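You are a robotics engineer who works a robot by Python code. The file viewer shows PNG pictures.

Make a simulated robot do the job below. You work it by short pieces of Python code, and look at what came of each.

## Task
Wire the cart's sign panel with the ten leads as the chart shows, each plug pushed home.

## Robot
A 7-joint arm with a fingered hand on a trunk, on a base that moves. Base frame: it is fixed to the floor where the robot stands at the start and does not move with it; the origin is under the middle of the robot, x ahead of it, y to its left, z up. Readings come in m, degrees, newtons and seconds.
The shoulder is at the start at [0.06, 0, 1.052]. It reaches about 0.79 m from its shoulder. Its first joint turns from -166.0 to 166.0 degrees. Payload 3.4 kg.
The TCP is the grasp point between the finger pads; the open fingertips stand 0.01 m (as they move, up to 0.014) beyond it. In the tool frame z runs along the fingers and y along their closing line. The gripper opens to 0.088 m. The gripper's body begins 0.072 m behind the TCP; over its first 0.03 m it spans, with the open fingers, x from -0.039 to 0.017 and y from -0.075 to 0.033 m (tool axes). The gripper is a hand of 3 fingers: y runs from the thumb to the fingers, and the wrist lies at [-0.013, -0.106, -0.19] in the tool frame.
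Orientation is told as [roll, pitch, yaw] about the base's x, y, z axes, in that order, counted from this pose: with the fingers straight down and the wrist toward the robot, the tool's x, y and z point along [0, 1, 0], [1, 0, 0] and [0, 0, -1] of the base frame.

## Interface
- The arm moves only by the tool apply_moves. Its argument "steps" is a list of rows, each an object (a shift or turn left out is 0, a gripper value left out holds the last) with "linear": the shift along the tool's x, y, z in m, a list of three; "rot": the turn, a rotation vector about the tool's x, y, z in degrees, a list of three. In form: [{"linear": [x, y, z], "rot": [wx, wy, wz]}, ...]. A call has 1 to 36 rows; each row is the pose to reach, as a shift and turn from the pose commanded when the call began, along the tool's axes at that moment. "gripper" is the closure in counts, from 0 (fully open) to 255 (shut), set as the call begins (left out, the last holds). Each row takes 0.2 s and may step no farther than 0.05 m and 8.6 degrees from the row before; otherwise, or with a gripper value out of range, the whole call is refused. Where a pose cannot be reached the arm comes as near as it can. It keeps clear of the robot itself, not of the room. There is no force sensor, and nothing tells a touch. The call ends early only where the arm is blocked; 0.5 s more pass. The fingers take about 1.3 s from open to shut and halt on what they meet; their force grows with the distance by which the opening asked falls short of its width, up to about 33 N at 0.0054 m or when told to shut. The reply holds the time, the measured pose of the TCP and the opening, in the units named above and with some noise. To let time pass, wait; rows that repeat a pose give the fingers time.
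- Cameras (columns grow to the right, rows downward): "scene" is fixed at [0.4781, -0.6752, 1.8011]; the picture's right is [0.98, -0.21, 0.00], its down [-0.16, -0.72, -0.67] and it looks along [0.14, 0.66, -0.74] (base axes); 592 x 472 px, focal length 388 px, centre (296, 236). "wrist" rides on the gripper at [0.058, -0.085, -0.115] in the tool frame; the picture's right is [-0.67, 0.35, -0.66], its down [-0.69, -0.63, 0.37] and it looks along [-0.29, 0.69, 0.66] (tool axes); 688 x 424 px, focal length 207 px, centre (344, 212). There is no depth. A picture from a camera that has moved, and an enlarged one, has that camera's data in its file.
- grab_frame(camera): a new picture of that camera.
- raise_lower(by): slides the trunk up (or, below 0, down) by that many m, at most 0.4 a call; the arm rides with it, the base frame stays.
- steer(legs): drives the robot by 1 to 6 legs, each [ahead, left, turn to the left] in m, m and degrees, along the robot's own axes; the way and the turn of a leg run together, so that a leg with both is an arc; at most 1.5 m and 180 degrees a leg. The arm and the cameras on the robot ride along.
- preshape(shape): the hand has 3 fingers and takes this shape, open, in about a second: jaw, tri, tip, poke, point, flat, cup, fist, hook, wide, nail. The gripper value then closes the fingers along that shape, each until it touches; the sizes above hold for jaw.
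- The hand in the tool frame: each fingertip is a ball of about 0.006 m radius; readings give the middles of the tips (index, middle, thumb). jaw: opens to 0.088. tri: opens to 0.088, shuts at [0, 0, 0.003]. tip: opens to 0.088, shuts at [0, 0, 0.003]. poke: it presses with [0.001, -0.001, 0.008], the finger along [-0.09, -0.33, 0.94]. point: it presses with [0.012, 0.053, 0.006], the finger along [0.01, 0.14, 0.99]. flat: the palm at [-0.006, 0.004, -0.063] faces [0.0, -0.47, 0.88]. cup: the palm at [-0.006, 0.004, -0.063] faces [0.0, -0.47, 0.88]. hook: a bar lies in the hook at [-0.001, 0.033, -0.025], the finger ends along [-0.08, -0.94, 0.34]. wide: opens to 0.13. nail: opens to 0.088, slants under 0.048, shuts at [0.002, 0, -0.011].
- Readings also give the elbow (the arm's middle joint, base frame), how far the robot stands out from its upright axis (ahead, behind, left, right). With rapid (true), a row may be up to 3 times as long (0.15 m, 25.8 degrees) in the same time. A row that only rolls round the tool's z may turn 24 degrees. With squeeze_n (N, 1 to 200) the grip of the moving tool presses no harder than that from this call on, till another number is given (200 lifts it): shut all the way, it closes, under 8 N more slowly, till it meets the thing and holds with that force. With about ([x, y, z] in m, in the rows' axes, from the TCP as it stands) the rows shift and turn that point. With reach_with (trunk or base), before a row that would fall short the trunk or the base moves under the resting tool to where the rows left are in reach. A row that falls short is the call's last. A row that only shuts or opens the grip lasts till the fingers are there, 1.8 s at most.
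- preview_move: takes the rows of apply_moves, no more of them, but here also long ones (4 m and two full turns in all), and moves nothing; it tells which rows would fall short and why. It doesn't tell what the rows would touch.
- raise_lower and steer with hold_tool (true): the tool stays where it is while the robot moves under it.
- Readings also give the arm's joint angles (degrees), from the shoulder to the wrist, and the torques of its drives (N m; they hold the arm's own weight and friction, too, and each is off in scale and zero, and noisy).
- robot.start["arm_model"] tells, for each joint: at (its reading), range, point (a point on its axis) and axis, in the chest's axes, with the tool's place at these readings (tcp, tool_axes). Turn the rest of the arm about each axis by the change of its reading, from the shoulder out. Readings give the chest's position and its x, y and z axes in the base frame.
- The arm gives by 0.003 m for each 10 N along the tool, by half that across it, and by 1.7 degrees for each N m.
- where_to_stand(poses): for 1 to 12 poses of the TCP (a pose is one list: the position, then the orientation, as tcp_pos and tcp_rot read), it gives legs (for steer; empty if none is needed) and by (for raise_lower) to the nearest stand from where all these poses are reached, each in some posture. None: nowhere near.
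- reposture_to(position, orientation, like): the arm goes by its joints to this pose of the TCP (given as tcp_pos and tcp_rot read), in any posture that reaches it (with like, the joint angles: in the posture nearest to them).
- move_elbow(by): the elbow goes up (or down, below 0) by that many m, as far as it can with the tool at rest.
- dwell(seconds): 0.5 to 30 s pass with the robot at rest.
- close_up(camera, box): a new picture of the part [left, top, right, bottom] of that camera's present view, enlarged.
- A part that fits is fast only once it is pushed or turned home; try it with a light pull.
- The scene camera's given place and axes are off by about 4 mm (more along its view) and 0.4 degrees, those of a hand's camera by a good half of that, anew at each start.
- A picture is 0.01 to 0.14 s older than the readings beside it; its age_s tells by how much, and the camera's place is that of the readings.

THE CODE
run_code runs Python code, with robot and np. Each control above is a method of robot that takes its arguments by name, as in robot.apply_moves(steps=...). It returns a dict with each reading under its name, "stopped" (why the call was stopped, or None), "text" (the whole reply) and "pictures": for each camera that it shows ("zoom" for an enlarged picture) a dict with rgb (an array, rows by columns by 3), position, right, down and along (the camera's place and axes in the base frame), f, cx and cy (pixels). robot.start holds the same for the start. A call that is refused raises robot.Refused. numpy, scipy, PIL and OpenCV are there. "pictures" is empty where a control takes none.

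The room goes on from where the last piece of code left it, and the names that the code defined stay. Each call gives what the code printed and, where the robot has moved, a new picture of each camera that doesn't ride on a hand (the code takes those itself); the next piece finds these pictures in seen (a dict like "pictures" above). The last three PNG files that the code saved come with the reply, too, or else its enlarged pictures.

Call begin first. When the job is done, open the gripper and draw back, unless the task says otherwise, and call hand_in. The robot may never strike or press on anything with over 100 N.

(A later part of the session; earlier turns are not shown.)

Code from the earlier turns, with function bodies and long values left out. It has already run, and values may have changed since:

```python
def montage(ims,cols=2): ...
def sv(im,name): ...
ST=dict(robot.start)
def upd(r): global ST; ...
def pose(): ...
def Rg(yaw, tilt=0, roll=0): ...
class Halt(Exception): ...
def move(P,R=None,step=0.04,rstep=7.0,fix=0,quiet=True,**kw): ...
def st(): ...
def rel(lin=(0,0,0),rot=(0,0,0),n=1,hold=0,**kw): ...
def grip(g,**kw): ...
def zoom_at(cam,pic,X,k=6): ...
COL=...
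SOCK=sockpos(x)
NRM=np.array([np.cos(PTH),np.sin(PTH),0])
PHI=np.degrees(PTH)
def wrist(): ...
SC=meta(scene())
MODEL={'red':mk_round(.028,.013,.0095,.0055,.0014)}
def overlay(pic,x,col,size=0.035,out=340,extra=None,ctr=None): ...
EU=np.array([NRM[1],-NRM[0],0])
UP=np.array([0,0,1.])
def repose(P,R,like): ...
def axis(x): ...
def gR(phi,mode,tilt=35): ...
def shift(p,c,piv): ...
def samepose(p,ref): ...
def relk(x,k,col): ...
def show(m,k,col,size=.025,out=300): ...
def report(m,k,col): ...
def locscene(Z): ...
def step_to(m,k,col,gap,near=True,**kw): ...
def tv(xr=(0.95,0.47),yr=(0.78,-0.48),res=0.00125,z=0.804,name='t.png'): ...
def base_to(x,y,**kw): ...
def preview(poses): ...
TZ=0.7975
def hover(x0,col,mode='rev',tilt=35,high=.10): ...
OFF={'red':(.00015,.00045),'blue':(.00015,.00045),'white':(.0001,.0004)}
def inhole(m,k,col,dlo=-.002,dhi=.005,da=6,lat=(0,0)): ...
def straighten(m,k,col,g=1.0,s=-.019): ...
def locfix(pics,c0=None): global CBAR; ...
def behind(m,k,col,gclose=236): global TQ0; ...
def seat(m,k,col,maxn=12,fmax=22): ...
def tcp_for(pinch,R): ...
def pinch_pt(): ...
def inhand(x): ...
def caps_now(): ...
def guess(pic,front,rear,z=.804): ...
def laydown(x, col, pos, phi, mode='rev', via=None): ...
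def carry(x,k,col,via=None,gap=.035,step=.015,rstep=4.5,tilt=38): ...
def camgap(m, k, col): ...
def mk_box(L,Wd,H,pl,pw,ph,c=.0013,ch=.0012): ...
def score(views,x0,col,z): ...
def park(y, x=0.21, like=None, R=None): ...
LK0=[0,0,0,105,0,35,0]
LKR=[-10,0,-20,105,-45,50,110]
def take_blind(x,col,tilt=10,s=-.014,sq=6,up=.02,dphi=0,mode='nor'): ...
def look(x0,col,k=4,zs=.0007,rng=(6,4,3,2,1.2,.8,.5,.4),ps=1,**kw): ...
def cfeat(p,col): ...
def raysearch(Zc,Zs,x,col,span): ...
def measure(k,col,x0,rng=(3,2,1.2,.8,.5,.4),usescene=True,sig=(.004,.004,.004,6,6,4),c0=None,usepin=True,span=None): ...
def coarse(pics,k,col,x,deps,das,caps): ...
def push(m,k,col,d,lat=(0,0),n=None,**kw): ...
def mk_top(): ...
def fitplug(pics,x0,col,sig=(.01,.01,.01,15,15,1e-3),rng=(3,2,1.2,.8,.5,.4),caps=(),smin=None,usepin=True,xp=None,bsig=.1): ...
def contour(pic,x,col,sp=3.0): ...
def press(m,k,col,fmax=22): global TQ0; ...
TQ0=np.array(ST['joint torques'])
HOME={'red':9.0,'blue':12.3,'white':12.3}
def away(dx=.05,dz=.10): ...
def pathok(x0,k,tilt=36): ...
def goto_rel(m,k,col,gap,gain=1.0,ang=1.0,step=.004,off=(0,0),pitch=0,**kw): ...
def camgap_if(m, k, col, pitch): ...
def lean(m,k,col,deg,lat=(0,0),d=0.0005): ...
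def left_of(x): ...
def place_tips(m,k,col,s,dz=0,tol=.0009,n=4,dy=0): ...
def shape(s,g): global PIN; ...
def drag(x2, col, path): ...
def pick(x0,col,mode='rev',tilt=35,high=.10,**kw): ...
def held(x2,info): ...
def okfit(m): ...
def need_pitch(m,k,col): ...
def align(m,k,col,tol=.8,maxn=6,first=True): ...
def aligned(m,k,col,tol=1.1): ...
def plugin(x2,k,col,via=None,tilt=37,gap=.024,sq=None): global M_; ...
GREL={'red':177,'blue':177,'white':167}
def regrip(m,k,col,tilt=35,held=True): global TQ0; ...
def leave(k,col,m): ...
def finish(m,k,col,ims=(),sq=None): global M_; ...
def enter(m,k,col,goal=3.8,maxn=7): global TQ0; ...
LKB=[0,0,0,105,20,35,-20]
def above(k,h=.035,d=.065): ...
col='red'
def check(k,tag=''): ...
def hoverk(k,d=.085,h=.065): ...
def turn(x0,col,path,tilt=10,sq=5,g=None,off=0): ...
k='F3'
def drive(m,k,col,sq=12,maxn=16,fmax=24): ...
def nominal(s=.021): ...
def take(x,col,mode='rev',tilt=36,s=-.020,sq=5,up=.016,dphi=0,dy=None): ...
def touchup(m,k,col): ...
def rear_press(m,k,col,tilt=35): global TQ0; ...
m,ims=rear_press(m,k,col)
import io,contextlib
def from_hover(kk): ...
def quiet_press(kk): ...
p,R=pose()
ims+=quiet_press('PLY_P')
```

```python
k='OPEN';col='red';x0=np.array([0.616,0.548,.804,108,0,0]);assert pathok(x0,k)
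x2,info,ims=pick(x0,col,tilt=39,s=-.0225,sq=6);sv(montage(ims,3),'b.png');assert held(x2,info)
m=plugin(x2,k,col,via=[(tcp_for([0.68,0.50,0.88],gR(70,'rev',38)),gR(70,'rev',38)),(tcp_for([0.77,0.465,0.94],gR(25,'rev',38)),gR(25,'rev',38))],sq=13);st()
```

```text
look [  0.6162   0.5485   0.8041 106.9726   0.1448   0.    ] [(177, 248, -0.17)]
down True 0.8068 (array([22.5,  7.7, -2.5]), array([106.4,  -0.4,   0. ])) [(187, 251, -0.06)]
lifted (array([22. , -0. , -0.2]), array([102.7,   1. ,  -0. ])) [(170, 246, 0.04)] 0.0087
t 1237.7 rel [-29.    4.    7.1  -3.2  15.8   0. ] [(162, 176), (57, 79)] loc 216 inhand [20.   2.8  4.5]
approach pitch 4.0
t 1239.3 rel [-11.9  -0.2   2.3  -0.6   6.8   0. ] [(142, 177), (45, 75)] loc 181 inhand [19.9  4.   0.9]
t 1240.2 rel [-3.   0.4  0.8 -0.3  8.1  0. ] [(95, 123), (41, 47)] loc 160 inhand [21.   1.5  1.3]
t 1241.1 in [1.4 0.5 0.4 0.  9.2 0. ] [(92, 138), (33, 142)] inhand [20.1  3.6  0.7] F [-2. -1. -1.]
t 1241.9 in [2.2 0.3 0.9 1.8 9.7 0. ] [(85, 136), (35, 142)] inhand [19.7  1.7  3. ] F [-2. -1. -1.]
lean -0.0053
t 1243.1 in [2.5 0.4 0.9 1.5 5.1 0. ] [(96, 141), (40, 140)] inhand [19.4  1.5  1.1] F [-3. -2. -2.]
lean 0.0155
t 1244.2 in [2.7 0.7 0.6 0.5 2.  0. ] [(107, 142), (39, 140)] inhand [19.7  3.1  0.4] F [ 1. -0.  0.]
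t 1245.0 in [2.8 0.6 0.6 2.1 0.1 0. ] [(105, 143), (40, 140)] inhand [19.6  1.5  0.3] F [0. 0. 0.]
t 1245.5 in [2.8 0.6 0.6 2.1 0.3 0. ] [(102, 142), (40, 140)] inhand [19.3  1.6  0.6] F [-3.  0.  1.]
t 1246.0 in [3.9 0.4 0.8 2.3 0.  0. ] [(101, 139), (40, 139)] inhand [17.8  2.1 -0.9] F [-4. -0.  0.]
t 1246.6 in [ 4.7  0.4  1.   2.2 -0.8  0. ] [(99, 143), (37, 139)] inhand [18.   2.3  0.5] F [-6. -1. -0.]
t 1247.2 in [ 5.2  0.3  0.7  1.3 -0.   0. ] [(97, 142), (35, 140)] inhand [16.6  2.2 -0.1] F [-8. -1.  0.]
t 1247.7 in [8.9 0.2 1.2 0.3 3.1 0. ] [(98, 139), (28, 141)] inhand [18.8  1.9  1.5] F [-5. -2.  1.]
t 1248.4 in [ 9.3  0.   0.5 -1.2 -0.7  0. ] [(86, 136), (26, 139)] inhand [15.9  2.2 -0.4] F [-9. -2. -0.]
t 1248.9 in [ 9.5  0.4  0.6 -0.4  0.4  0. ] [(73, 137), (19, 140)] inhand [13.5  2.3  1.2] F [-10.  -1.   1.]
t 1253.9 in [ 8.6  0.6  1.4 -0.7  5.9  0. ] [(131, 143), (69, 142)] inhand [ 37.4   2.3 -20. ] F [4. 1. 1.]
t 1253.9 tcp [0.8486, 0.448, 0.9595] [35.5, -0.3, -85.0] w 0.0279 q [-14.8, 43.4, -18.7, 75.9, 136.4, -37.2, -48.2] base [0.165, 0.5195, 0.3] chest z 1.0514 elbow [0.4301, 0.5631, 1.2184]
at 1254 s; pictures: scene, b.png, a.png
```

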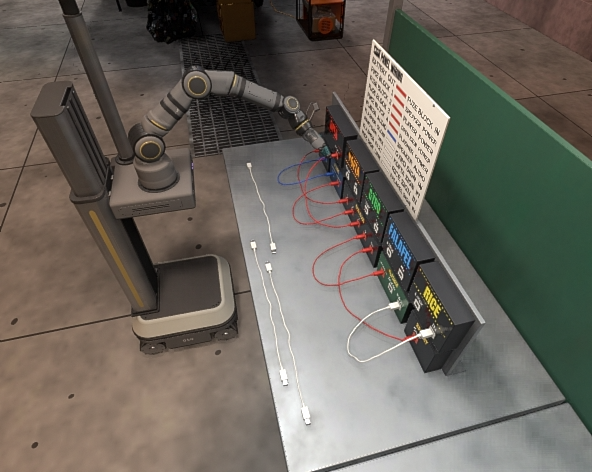

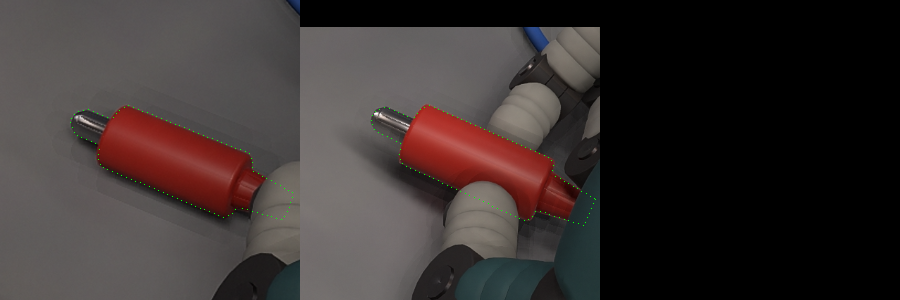

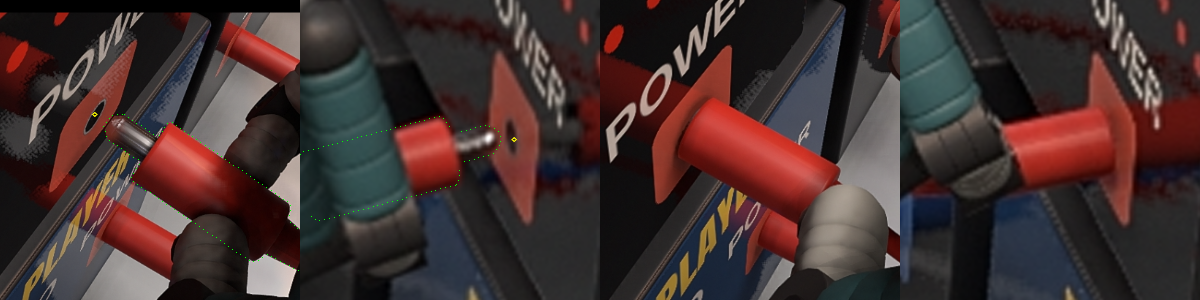

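```python
p,R=pose();move(p-0.025*NRM+0.04*UP,R,step=.02);shape('tip',195)
ims=quiet_press('OPEN')
upd(robot.dwell(seconds=10));hoverk('OPEN');a,r=check('OPEN')
sv(montage(ims,2),'a.png')
shape('nail',152)
park(-0.15,x=.10,R=Rg(0,0),like=LK0)
tv(res=.0011);
```

```text
OPEN
t 1258.8 in [ 8.6  0.7  1.1 -0.8  5.2  0. ] [(160, 230), (129, 142)] inhand [ 72.2 -14.  -49.2] F [3. 1. 2.]
t 1266.0 in [8.9 0.8 0.5 0.8 0.2 0. ] [(126, 150), (81, 140)] inhand [32.9  1.1 -3.8] F [-7. -1. -1.]
t 1266.6 in [ 9.3  0.5  0.5  1.1 -0.9  0. ] [(117, 145), (77, 139)] inhand [33.2  0.6 -4.5] F [-14.  -1.  -0.]
t 1270.5 in [9.2 0.4 1.1 0.3 1.2 0. ] [(116, 154), (99, 139)] inhand [ 40.9  -0.  -19.9] F [-0.  0. -1.]
OPEN gap 0.3 [0.5 0.9 0.5 0.8 0. ] [(164, 228), (124, 139)]
t 1293.1 tcp [0.5759, -0.1988, 1.1202] [-0.1, 0.1, 0.0] w 0.037 q [3.2, -7.4, -7.2, 104.6, 7.3, 46.6, -13.7] base [0.1071, -0.1489, -0.0] chest z 1.0518 elbow [0.1622, -0.1586, 1.3148]
at 1293 s; pictures: scene, a.png, t.png
```

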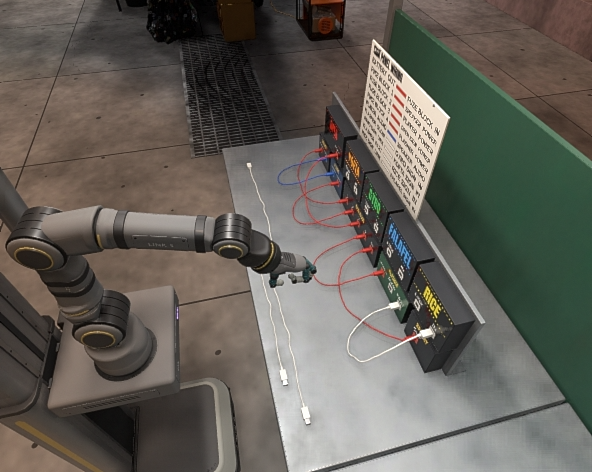

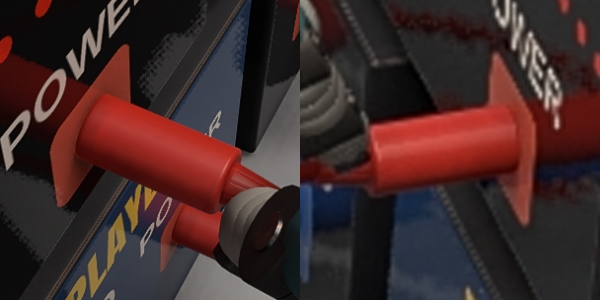

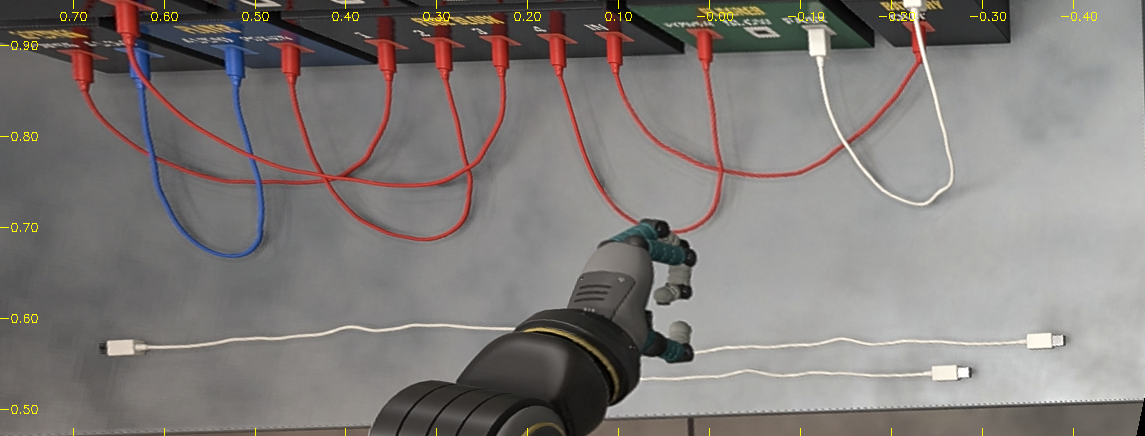

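```python
col='white';k='FL_S'
base_to(0.12,0.03)
turn(np.array([0.588,0.166,TZ+.0059,-89,0,0]),col,[(0.62,0.10,-80),(0.635,-0.03,-70),(0.675,-0.085,-35),(0.705,-0.10,-8)],g=170,off=.003,sq=6)
move([0.62,-0.05,1.1],gR(-60,'nor',0));base_to(0.21,0.04);repose(np.array([0.68,-0.02,1.12]),Rg(-90,-30),LKR)
tv(yr=(0.55,-0.42),res=.001);
```

```text
look [  0.5894   0.169    0.8024 -91.2058  -1.0027   0.9282] [(306, 379, -0.08)]
down True 0.8068
held gap 0.0258 0.014
t 1327.0 tcp [0.6797, -0.02, 1.1199] [29.9, 0.1, -89.9] w 0.0366 q [-14.8, -8.1, -6.8, 111.2, -48.1, 63.0, 126.0] base [0.2078, 0.0387, 0.2] chest z 1.0541 elbow [0.2688, 0.0413, 1.3157]
at 1327 s; pictures: scene, a.png, t.png
```

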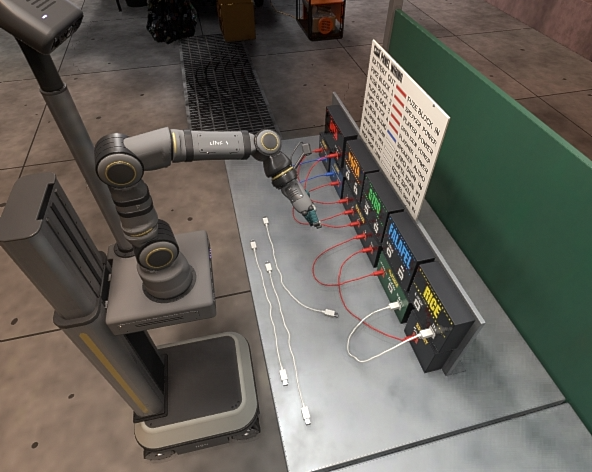

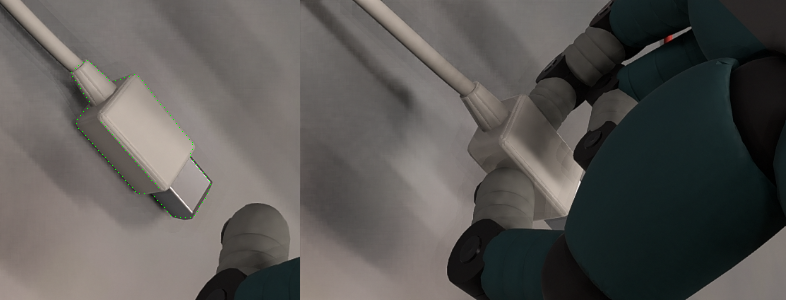

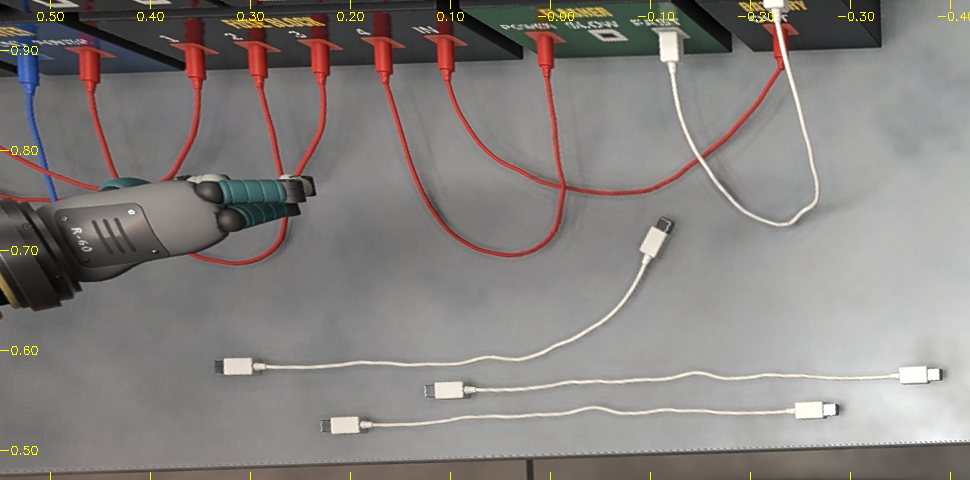

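```python
GREL['white']=171
x0=np.array([0.719,-0.112,TZ+.0059,-31,0,0]);assert pathok(x0,k)
x2,info,ims=pick(x0,col,tilt=37,s=-.020,sq=8);sv(montage(ims,3),'b.png');assert held(x2,info)
m=plugin(x2,k,col,via=[above(k,.02,.085)]);st()
```

```text
look [  0.7191  -0.1136   0.8037 -28.125   -0.2075   0.0697] [(252, 356, 0.05)]
down True 0.8062 (array([19.4,  8.8, -2.3]), array([-28.2,  -0.4,   0.4])) [(253, 352, 0.1)]
lifted (array([21.8,  2.3, -1. ]), array([-34.2,  -1.9,   1.5])) [(238, 325, 0.01)] 0.013
t 1342.0 rel [-25.1  -1.2   0.5  -6.1   1.    2. ] [(226, 261), (91, 145)] loc 217 inhand [21.1  3.2 -0.1]
t 1343.0 rel [-12.7   0.5   0.4  -0.1   0.6   0.3] [(203, 259), (100, 142)] loc 222 inhand [21.7  3.2 -0.6]
t 1343.9 rel [-1.8  0.4  0.3  0.2  1.5  0.1] [(138, 169), (58, 69)] loc 218 inhand [21.7  1.9 -0.9]
t 1344.7 in [2.1 0.2 0.4 0.2 1.6 0.1] [(157, 218), (114, 224)] inhand [21.9  2.1 -0.4] F [-0. -0. -1.]
t 1345.6 in [ 3.4  0.4  0.4 -0.2  0.5  0. ] [(158, 217), (107, 223)] inhand [21.   1.9 -0.6] F [-3. -0. -1.]
t 1346.2 in [ 3.5  0.4  0.5 -0.2  0.6  0.4] [(148, 204), (107, 223)] inhand [21.2  1.9 -0.4] F [-2. -1. -1.]
t 1347.2 in [ 6.2  0.4  0.2  1.2 -0.5 -0. ] [(156, 212), (105, 222)] inhand [21.3  3.4 -3.9] F [-3. -0. -1.]
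t 1347.8 in [7.3 0.3 0.2 1.3 0.1 0.1] [(159, 215), (105, 222)] inhand [20.5  2.  -1.2] F [-5. -1. -1.]
t 1348.3 in [ 8.6  0.2 -0.1  1.6  0.2  0.2] [(162, 216), (98, 223)] inhand [20.5  3.2 -2.3] F [-8. -3. -3.]
t 1349.0 in [ 9.6  0.3  0.4  0.9 -0.9  1.1] [(157, 193), (102, 222)] inhand [16.   3.1 -1.2] F [-9. -3. -3.]
t 1349.5 in [12.7  0.4  0.5  0.4 -0.2  1.8] [(165, 224), (104, 222)] inhand [16.2  2.2 -0.6] F [-10.  -2.  -2.]
t 1349.9 in [13.   0.3  0.6  0.1  0.5  1.5] [(146, 185), (107, 223)] inhand [16.8  2.7 -0.8] F [-14.  -0.  -3.]
t 1355.0 in [12.6  0.2  0.3 -0.   0.1  2. ] [(208, 245), (163, 223)] inhand [ 41.2   3.2 -22.5] F [ 1. -1. -1.]
t 1355.0 tcp [0.8606, -0.0887, 0.8617] [35.9, -1.4, -82.6] w 0.0288 q [-26.2, 57.9, -44.1, 87.9, -21.7, 10.4, 125.5] base [0.2078, 0.0387, 0.2] chest z 1.0512 elbow [0.4888, 0.1274, 1.1699]
at 1355 s; pictures: scene, b.png, a.png
```

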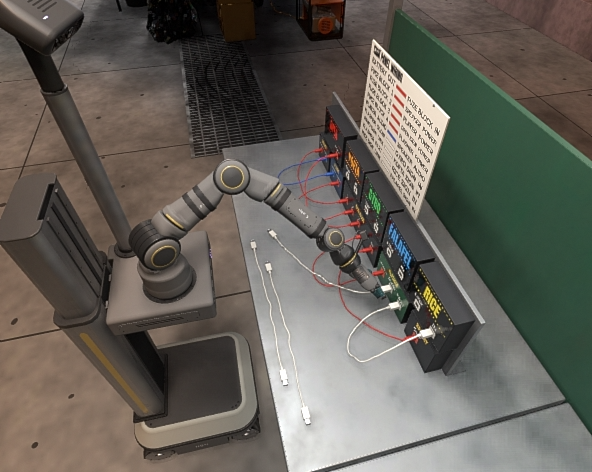

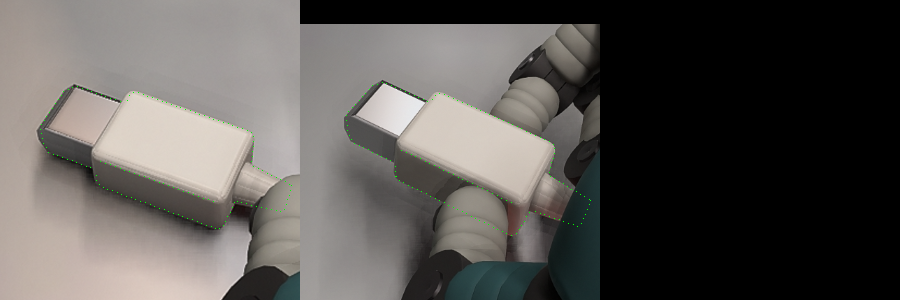

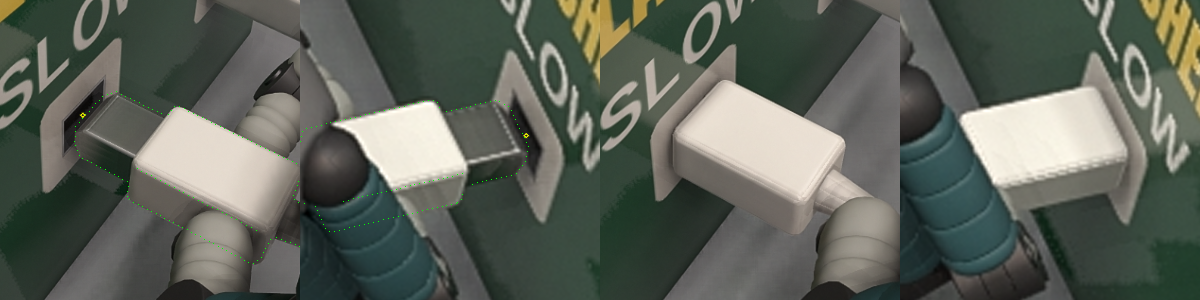

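```python
away(.03,.05);ims=[]
base_to(0.21,0.15)
for kk in ('F3','F4','F_IN','FL_P'):
    hoverk(kk);ims.append(check(kk)[0])
base_to(0.22,-0.05)
for kk in ('FL_S','FL_F'):
    hoverk(kk);ims.append(check(kk)[0])
p,R=pose();move(p+[0,0,.11],R);base_to(0.22,-0.15)
hoverk('RI_I');ims.append(check('RI_I')[0])
sv(np.hstack(ims),'a.png');st()
```

```text
F3 gap 0.1 [0.4 0.7 0.  0.1 0. ] [(200, 229), (140, 151)]
F4 gap 0.3 [-0.1  0.8 -1.   2.5 -0. ] [(212, 229), (144, 157)]
F_IN gap 0.3 [ 0.1  0.5 -1.   1.1 -0. ] [(209, 229), (147, 160)]
FL_P gap 0.1 [0.2 0.5 0.  0.6 0. ] [(203, 229), (156, 168)]
FL_S gap 0.6 [0.2 0.3 0.1 0.1 1.7] [(231, 289), (175, 223)]
FL_F gap 0.7 [0.2 0.4 0.1 2.2 0.4] [(179, 289), (195, 232)]
RI_I gap 1.6 [ 0.3  0.9  0.2  1.8 -2.3] [(188, 290), (233, 275)]
t 1370.2 tcp [0.8244, -0.2755, 1.0062] [35.1, 0.0, -88.5] w 0.0288 q [-38.0, 34.6, -53.8, 95.6, -17.5, 28.1, 112.3] base [0.2151, -0.1525, 0.4] chest z 1.0525 elbow [0.4257, -0.0718, 1.253]
at 1370 s; pictures: scene, a.png
```

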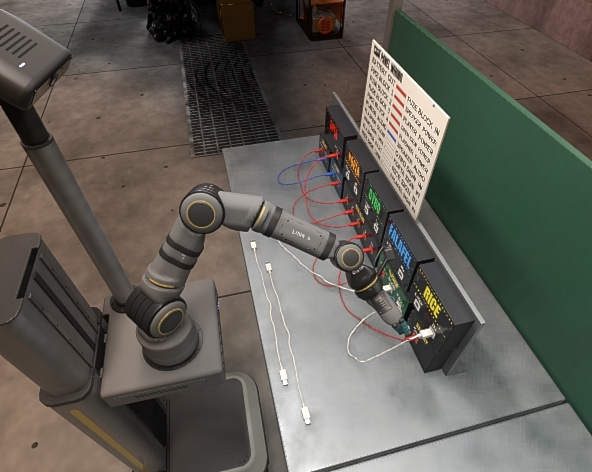

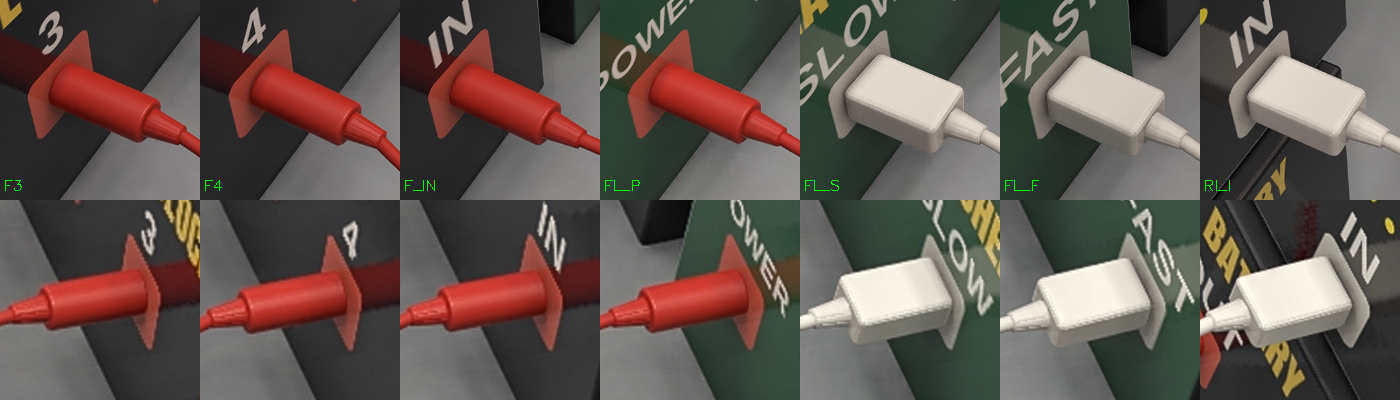

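```python
k='RI_I';m=from_hover(k)
m=regrip(m,k,col,held=False);M_=m
m,ok=drive(m,k,col,22);print(ok);ims=show(m,k,col,.03)
m,i2=leave(k,col,m);ims+=i2
sv(montage(ims,4),'a.png')
away(.03,.05);hoverk(k);check(k);
```

```text
t 1370.9 in [11.9  0.4  0.8  0.2  1.8 -2.3] [(187, 290), (234, 276)] inhand [ 70.6 -15.1 -50.1] F [-4.  1.  2.]
t 1376.0 in [12.   0.4  1.2  0.1  2.6 -1.2] [(219, 265), (119, 278)] inhand [19.5  4.   1.2] F [-1. -1. -0.]
t 1378.8 in [12.   0.3  0.9  0.3  1.6 -1.2] [(194, 240), (117, 275)] inhand [19.1  4.   1.4] F [0. 0. 0.]
t 1379.5 in [12.2  0.4  0.5  1.5  0.9 -0.2] [(194, 240), (87, 275)] inhand [20.5  3.9  0.3] F [-0.  2.  2.]
t 1380.1 in [12.1  0.6  0.9  2.4  2.1 -0.3] [(201, 235), (86, 277)] inhand [20.8  2.1 -0.8] F [-6.  2.  1.]
t 1380.5 in [12.2  0.4  0.5  1.8  1.3 -0.4] [(197, 237), (90, 276)] inhand [20.8  2.2 -1. ] F [-9.  1.  0.]
t 1381.2 in [12.3  0.6  0.8  2.8  0.8 -1.4] [(191, 233), (90, 275)] inhand [18.9  3.5  0.9] F [-14.   1.  -2.]
t 1381.7 in [12.2  1.2  1.1  4.1  2.3 -1.8] [(196, 236), (85, 275)] inhand [19.2  3.6  0.3] F [-16.   0.  -2.]
t 1382.2 in [12.1  0.8  1.2  3.6  1.3 -1.6] [(198, 244), (83, 275)] inhand [18.8  2.3  1.5] F [-17.  -1.  -3.]
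t 1382.7 in [12.2  1.1  1.6  4.4  2.5 -1.9] [(201, 245), (87, 275)] inhand [18.5  1.9  1.5] F [-16.  -3.  -4.]
t 1383.2 in [12.4  1.2  1.9  4.4  3.2 -1.8] [(179, 225), (90, 277)] inhand [17.8  2.  -0.5] F [-17.  -4.  -4.]
t 1383.7 in [12.5  1.1  1.6  3.1  2.8 -1.6] [(178, 236), (97, 276)] inhand [18.3  1.9  1.2] F [-19.  -4.  -3.]
True
t 1388.6 in [12.3  0.3  1.   0.   2.2  0.2] [(218, 254), (152, 276)] inhand [ 40.5   2.  -20.7] F [ 1. -0.  1.]
RI_I gap 1.3 [ 0.3  0.9  0.3  2.6 -1.7] [(185, 290), (234, 277)]
at 1391 s; pictures: scene, a.png
```

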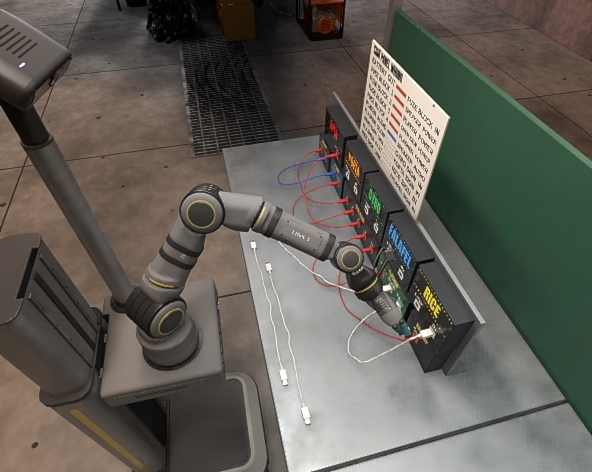

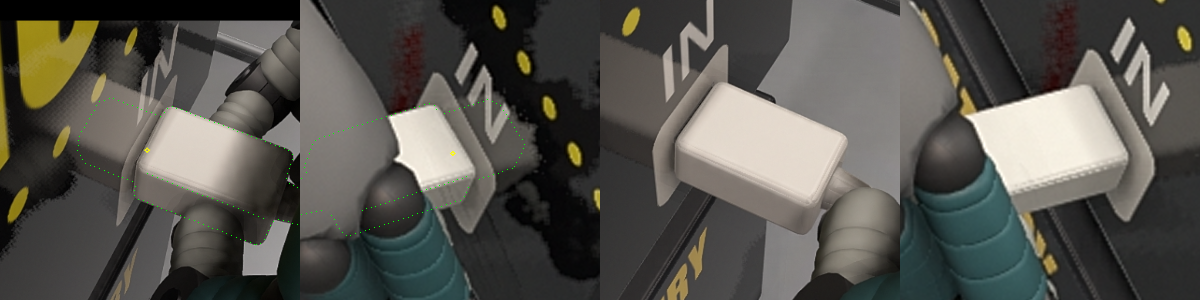

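```python
shape('tip',190)
HOME['white']=12.4
ims=quiet_press('RI_I');hoverk(k);a,r=check(k)
W=wrist();Zs,_,_=locscene(zoom_at('scene',SC,SOCK['BAT'],6))
c,piv,li=locfix([W,samepose(zoom_at('wrist',W,SOCK['BAT'],4),W)]);Zw=shift(samepose(zoom_at('wrist',W,SOCK['BAT']-.014*NRM,6),W),c,piv)
xg=np.r_[SOCK['BAT'],PHI,0,0];ims+=[overlay(z,xg,'red',.028,300,ctr=SOCK['BAT']-.012*NRM) for z in (Zw,Zs)]
sv(montage(ims,4),'a.png')
```

```text
RI_I
t 1394.6 in [12.1  0.3  0.9  0.3  2.4 -1.6] [(184, 290), (228, 277)] inhand [ 69.  -15.8 -48.7] F [-3.  1.  4.]
t 1402.1 in [12.7  0.5  0.1  0.9 -0.4 -0.9] [(227, 238), (168, 274)] inhand [34.3  1.3 -0.3] F [-8.  0. -0.]
t 1402.8 in [12.7  0.4  0.3  1.2 -0.5 -0.7] [(234, 245), (157, 274)] inhand [34.  -0.4 -0.2] F [-13.   0.  -1.]
t 1406.4 in [12.3  0.6  1.1  1.7  1.  -1.8] [(178, 263), (191, 275)] inhand [ 40.5  -1.6 -17.2] F [ 2.  0. -1.]
RI_I gap 1.4 [ 0.4  0.9  1.4  0.3 -2.2] [(171, 290), (241, 275)]
at 1408 s; pictures: scene, a.png
```

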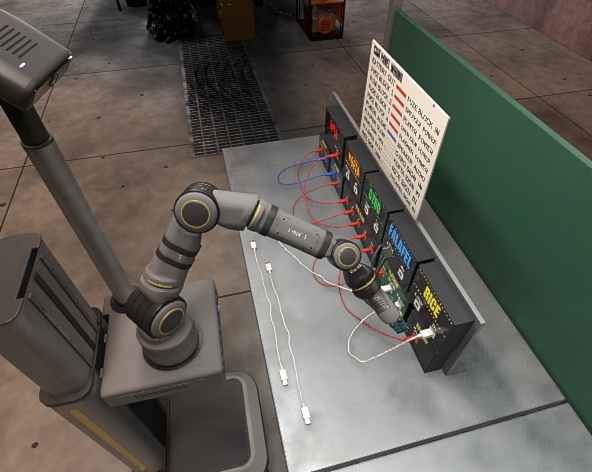

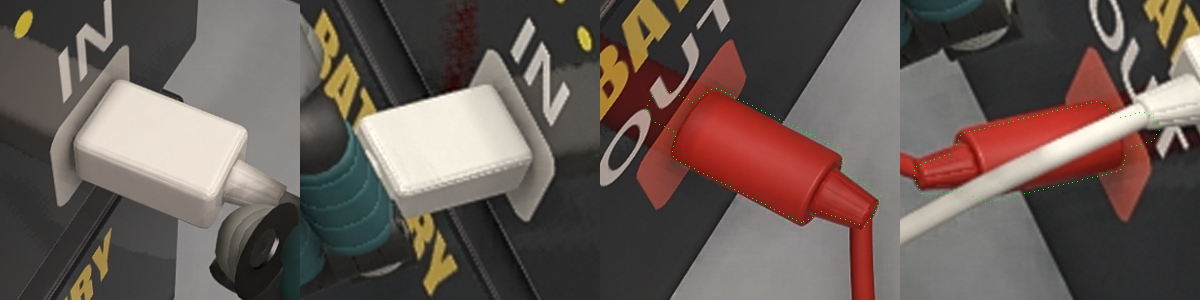

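```python
shape('nail',152)
park(0.22,x=.17,R=Rg(0,-20),like=LKB)
move([0.63,0.30,1.16],Rg(0,-20))
tv(yr=(0.5,-0.45),res=.001);
```

```text
t 1418.7 tcp [0.6421, 0.1726, 1.1196] [19.9, 0.0, 0.0] w 0.0349 q [5.9, -3.6, -16.5, 103.4, 34.7, 54.4, -29.5] base [0.1734, 0.2227, 0.5] chest z 1.0515 elbow [0.2461, 0.2087, 1.3144]
at 1420 s; pictures: scene, t.png
```

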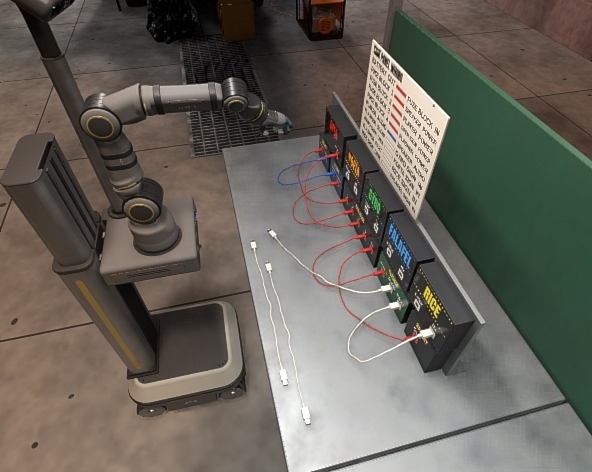

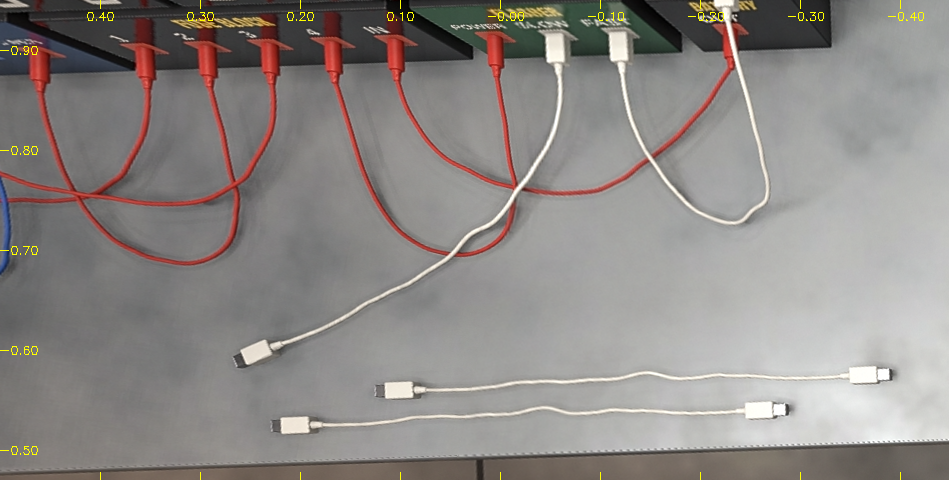

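```python
k='GY_I';x0=np.array([0.592,0.255,TZ+.0059,113,0,0]);assert pathok(x0,k)
x2,info,ims=pick(x0,col,tilt=38,s=-.020,sq=9);sv(montage(ims,3),'b.png');assert held(x2,info)
m=plugin(x2,k,col,via=[(tcp_for([0.67,0.19,0.88],gR(75,'rev',38)),gR(75,'rev',38)),(tcp_for([0.77,0.10,0.945],gR(25,'rev',38)),gR(25,'rev',38))]);st()
```

```text
look [  0.5933   0.2571   0.8028 112.7426  -0.7244  -1.3086] [(273, 360, 0.04)]
down True 0.8058 (array([19. ,  8.1, -2.5]), array([114.6,  -0.1,  -0.7])) [(257, 342, 0.1)]
lifted (array([20.5,  7.4, -1.9]), array([114.6,  -1.7,   0.7])) [(245, 321, 0.11)] 0.0118
t 1438.1 rel [-26.5  -9.9  -4.7  -5.8  -3.3   2. ] [(129, 255), (43, 139)] loc 272 inhand [20.9  3.4 -4.3]
t 1439.7 rel [-10.5  -2.6  -2.6  -1.6  -0.7  -5.3] [(149, 260), (46, 137)] loc 232 inhand [22.1  2.4 -7.1]
t 1440.7 rel [-11.2   3.2   2.8  -2.3  -5.7   6.6] [(175, 256), (21, 134)] loc 223 inhand [19.1  6.1 -3.8]
t 1441.8 rel [-4.1  2.8  6.  -3.3 -3.5  6.2] [(126, 154), (17, 66)] loc 204 inhand [17.2  9.6  2. ]
t 1442.6 rel [-3.7  2.8  2.5 -2.4 -3.2  5.4] [(138, 177), (20, 67)] loc 209 inhand [19.   9.9  1.3]
t 1443.1 rel [-3.1  1.1  1.5 -2.  -2.8  4.9] [(127, 162), (19, 64)] loc 203 inhand [17.7  9.1  1.8]
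t 1443.7 rel [-1.5 -0.3  1.2 -1.1 -1.6  4.5] [(130, 165), (18, 67)] loc 197 inhand [17.6  9.2  2.3]
t 1444.0 rel [-1.3 -0.2  1.3 -0.  -0.2  4.3] [(131, 165), (18, 67)] loc 199 inhand [17.7  8.7  2.2]
t 1444.5 rel [-2.1  0.9  0.5  1.4  1.3  4.3] [(128, 166), (21, 65)] loc 207 inhand [18.3  9.   3.4]
t 1444.7 rel [-2.3  1.4  0.8  2.7  2.9  4.1] [(128, 163), (23, 66)] loc 206 inhand [18.4  8.8  3.5]
Traceback (most recent call last):
  File "code121", line 4, in <module>
    m=plugin(x2,k,col,via=[(tcp_for([0.67,0.19,0.88],gR(75,'rev',38)),gR(75,'rev',38)),(tcp_for([0.77,0.10,0.945],gR(25,'rev',38)),gR(25,'rev',38))]);st()
  File "code92", line 28, in plugin
    if not aligned(m,k,col): sv(montage(i2,4),'a.png');raise Halt('not aligned')
                                                       ^^^^^^^^^^^^^^^^^^^^^^^^^
Halt: not aligned
at 1445 s; pictures: scene, b.png, a.png
```

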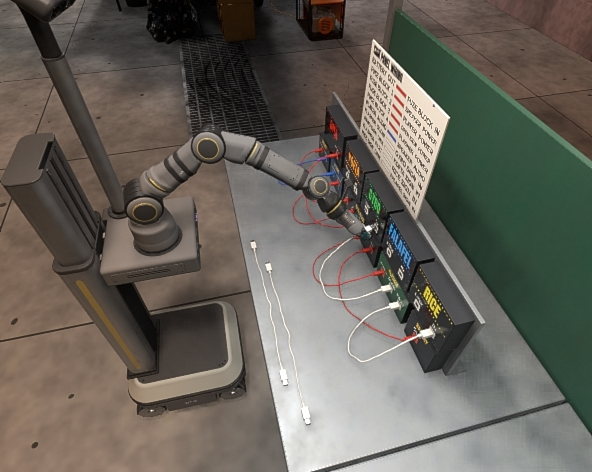

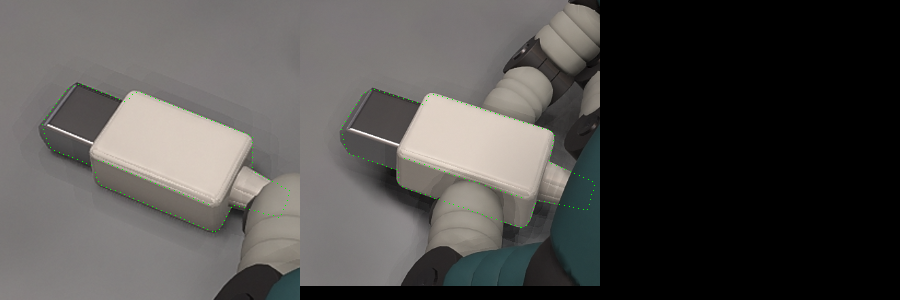

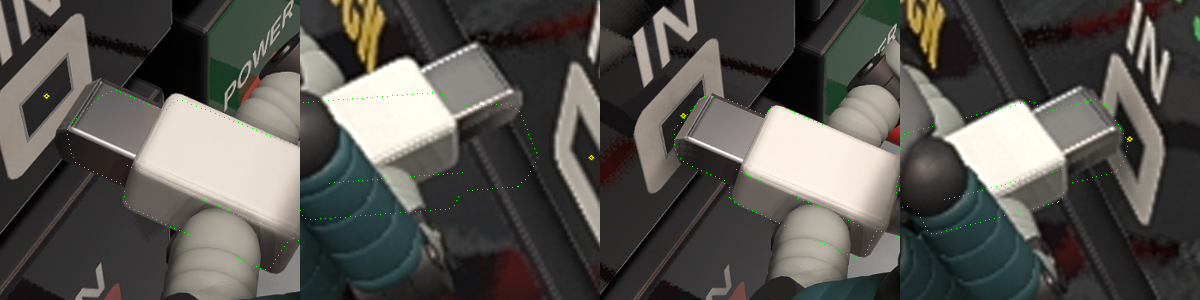

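```python
def measure_global(k,col,s=.020,angs=((0,0),(9,9),(-9,-9),(9,-9),(-9,9),(0,10),(0,-10))):
    xg=nominal(s);R=pose()[1];tl=np.degrees(np.arcsin(R[2,0]));xg[4]=tl-36;xg[5]=np.degrees(np.arcsin(-R[2,1]))
    xg[:3]=pinch_pt()+s*axis(xg)+.0035*left_of(xg)-.001*UP
    W=wrist();Zw=samepose(zoom_at('wrist',W,xg[:3]-0.002*axis(xg),4.5),W);Zk=samepose(zoom_at('wrist',W,SOCK[k],3),W);Zs0=zoom_at('scene',SC,xg[:3]+.02*NRM,6)
    c,piv,li=locfix([W,Zw,Zk]);Zc=shift(Zw,c,piv);Zs,_,_=locscene(Zs0);caps=caps_now();dc=shift(dict(W,position=xg[:3]),c,piv)['position']-xg[:3]
    sig=(.004,.004,.004,5,5,3 if col=='white' else 1e-3);best=None
    for a,b in angs:
        x0=xg.copy();x0[3]+=a;x0[4]+=b;x0[:3]=pinch_pt()+s*axis(x0)+.0035*left_of(x0)-.001*UP+dc
        if col!='white': x0[5]=0
        x,info,sd=fitplug([Zc],x0,col,sig=sig,rng=(5,3,2,1.2,.8),caps=caps,smin=[-.03])
        x,_=raysearch(Zc,Zs,x,col,.007)
        x,info,sd=fitplug([Zc,Zs],x,col,sig=(.004,.004,.004,8,8,5 if col=='white' else 1e-3),rng=(2,1.5,1.0,.7,.5,.4),caps=caps,smin=[-.03,-.013])
        sc=info[0][0]/info[0][1]+info[1][0]/max(1,info[1][1])
        if best is None or sc>best[0]: best=(sc,x,info,sd)
        if sc>1.42: break
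    sc,x,info,sd=best;xr=x.copy();xr[:3]-=dc
    return dict(x=x,xr=xr,info=info,sd=sd,c=c,li=li,Zw=Zc,Zs=Zs,W=W)
rel(pose()[1].T@(-.016*NRM),n=4);st()
m=measure_global(k,col);report(m,k,col);print(camgap_if(m,k,col,0))
sv(montage(show(m,k,col,.028,400)),'a.png')
```

```text
t 1445.9 tcp [0.8487, 0.0622, 0.9363] [41.0, 1.9, -81.7] w 0.012 q [-8.6, 45.1, -27.0, 82.3, 142.2, -15.1, -53.3] base [0.1734, 0.2227, 0.5] chest z 1.0496 elbow [0.4388, 0.2397, 1.2127]
t 1445.9 rel [-19.4   3.7   3.6  10.   13.2   2.3] [(237, 272), (106, 149)] loc 430 inhand [18.8  5.5  4.1]
0.009197261950952159
at 1446 s; pictures: scene, a.png
```

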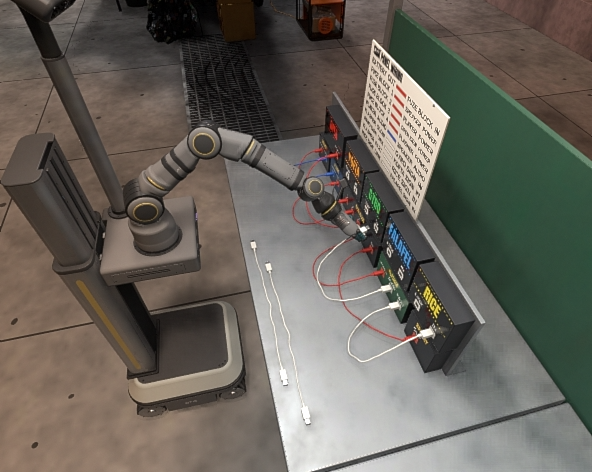

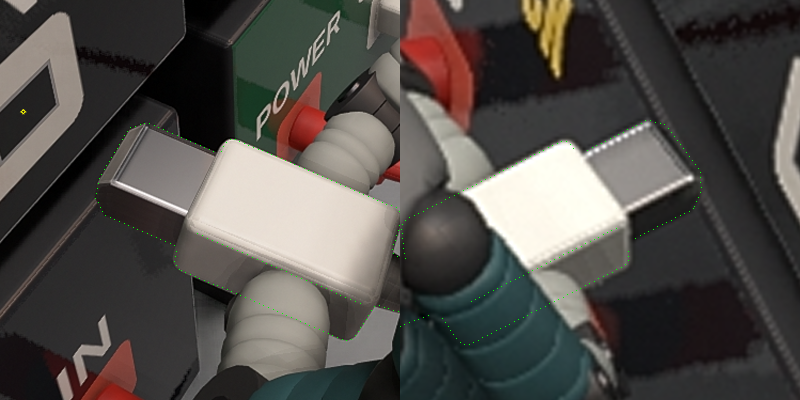

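```python
def carry(x,k,col,via=None,gap=.035,step=.015,rstep=4.5,tilt=38):
    R=gR(PHI,'rev',tilt);p,_=pose();s=inhand(x)[0][0]/1000
    P=tcp_for(SOCK[k]-(gap+MODEL[col]['pl']+s)*NRM+.0035*EU,R)
    if pinch_pt()[2]<.835: move(p+[0,0,.84-pinch_pt()[2]],step=.012)
    for Pv,Rv in (via or []): move(Pv,Rv,step=step,rstep=rstep)
    move(P,R,step=step,rstep=rstep)
    m=measure_global(k,col,s);report(m,k,col)
    return m
def plugrest(m,k,col,sq=None):
    global M_
    m,i2=align(m,k,col);M_=m;ims=i2[2:]
    if not aligned(m,k,col) or m['info'][1][0]<.35*m['info'][1][1]: sv(montage(i2,4),'a.png');raise Halt('not aligned')
    m=enter(m,k,col);M_=m
    return finish(m,k,col,ims,sq)
def plugin(x2,k,col,via=None,tilt=37,gap=.026,sq=None):
    global M_
    m=carry(x2,k,col,via=via,tilt=tilt,gap=gap,step=.02,rstep=6);M_=m
    if not okfit(m) or m['info'][1][0]<.45*m['info'][1][1]: sv(montage(show(m,k,col,.05,450)),'a.png');raise Halt('lost at carry')
    return plugrest(m,k,col,sq)
m=step_to(m,k,col,.02,near=False,ang=.8,off=OFF[col],pitch=1)
m=plugrest(m,k,col)
```

```text
t 1447.9 rel [-19.9  -1.1   1.7  -0.4   4.1   1.6] [(238, 252), (89, 140)] loc 262 inhand [18.4  6.9 -0.6]
approach pitch 0.5
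t 1448.9 rel [-11.7  -0.3   1.   -1.9   2.3  -0.3] [(235, 271), (89, 138)] loc 224 inhand [20.2  6.2 -0.6]
t 1450.3 rel [-2.6 -0.4  0.5 -2.2  2.7 -0. ] [(159, 164), (48, 66)] loc 215 inhand [18.7  7.   0.1]
t 1451.1 in [ 2.2  1.3  0.8  2.3  4.1 -1. ] [(171, 214), (110, 219)] inhand [20.5  7.3 -0.7] F [-2.  0.  1.]
lean 0.0016
t 1452.6 in [ 2.5  0.9  1.   1.3  2.2 -0.9] [(166, 227), (99, 220)] inhand [19.5  6.8 -0.2] F [-1. -0. -0.]
t 1453.6 in [ 3.7  1.   1.   3.6  0.1 -0.6] [(146, 203), (96, 216)] inhand [19.3  5.3 -3.4] F [-3.  1.  1.]
t 1454.2 in [ 4.2  0.7  0.6  2.9 -0.  -0.3] [(143, 191), (103, 217)] inhand [19.2  5.1 -3.2] F [-3.  1.  1.]
t 1454.9 in [ 4.4  0.1  0.4  1.5 -1.   0.2] [(132, 219), (89, 218)] inhand [18.7  3.6 -2.2] F [-4.  2.  1.]
t 1455.7 in [6.9 0.4 0.7 1.3 0.7 0.2] [(148, 196), (82, 219)] inhand [18.   4.7 -2.1] F [-5.  2.  0.]
t 1456.3 in [7.8 0.4 0.6 1.8 1.5 0. ] [(141, 208), (70, 219)] inhand [19.6  4.4 -2. ] F [-7.  1. -0.]
t 1456.9 in [8.9 0.8 1.2 3.4 1.2 0.1] [(157, 207), (72, 217)] inhand [19.   3.4 -2.4] F [-10.   0.   0.]
t 1457.5 in [11.1  0.9  1.3  3.2  0.8  0.3] [(155, 210), (72, 217)] inhand [17.8  3.3 -1.7] F [-8. -1. -1.]
t 1458.1 in [12.7  0.9  1.2  2.2  2.1  0.3] [(136, 186), (76, 219)] inhand [16.9  3.2 -2.2] F [-12.  -0.  -0.]
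t 1458.6 in [13.   0.8  0.9  0.7  1.5  0.5] [(135, 180), (82, 219)] inhand [16.8  2.9 -2.5] F [-15.  -0.  -1.]
t 1463.6 in [12.8  0.5  0.7  0.5  0.7  1.1] [(231, 242), (139, 220)] inhand [ 40.3   3.2 -23.5] F [0. 1. 1.]
at 1464 s; pictures: scene, a.png
```

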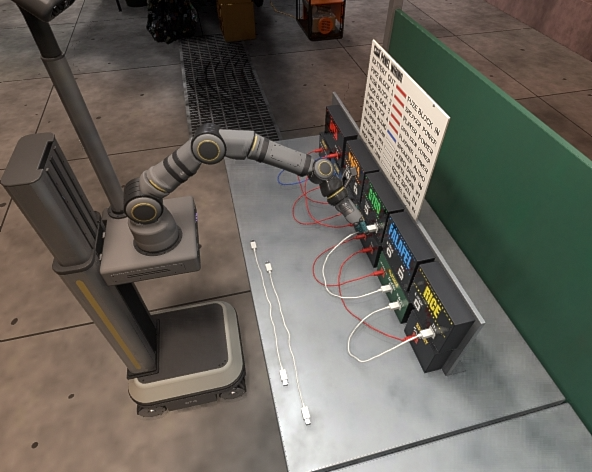

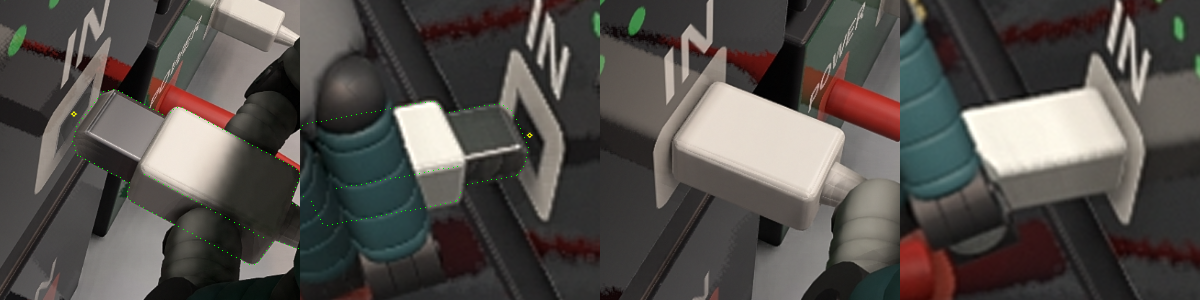

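```python
away();park(-0.30,x=.10,R=Rg(0,0),like=LK0)
k='RI_L'
turn(np.array([0.576,-0.378,TZ+.0059,-88,0,0]),col,[(0.61,-0.35,-60),(0.645,-0.33,-30),(0.665,-0.325,-8)],g=165,off=.001,sq=6)
move([0.60,-0.25,1.1],gR(-60,'nor',0));base_to(0.20,-0.12);repose(np.array([0.67,-0.15,1.14]),Rg(-90,-30),LKR)
tv(yr=(0.4,-0.48),res=.001);
```

```text
t 1475.0 tcp [0.5705, -0.3575, 1.1206] [0.0, -0.1, 0.2] w 0.0285 q [0.8, -7.6, -10.5, 104.6, 7.7, 46.7, -15.0] base [0.0997, -0.3062, 0.2] chest z 1.0513 elbow [0.1584, -0.3133, 1.3121]
look [  0.5763  -0.3759   0.8032 -87.866   -1.6525   1.1435] [(277, 377, 0.0)]
down True 0.8073
held gap 0.0264 0.0131
t 1504.1 tcp [0.669, -0.1495, 1.1402] [29.9, 0.0, -90.2] w 0.0343 q [-17.2, -6.9, -3.5, 106.2, -47.0, 69.7, 127.0] base [0.198, -0.1175, -0.1] chest z 1.053 elbow [0.2626, -0.1172, 1.3184]
at 1504 s; pictures: scene, a.png, t.png
```

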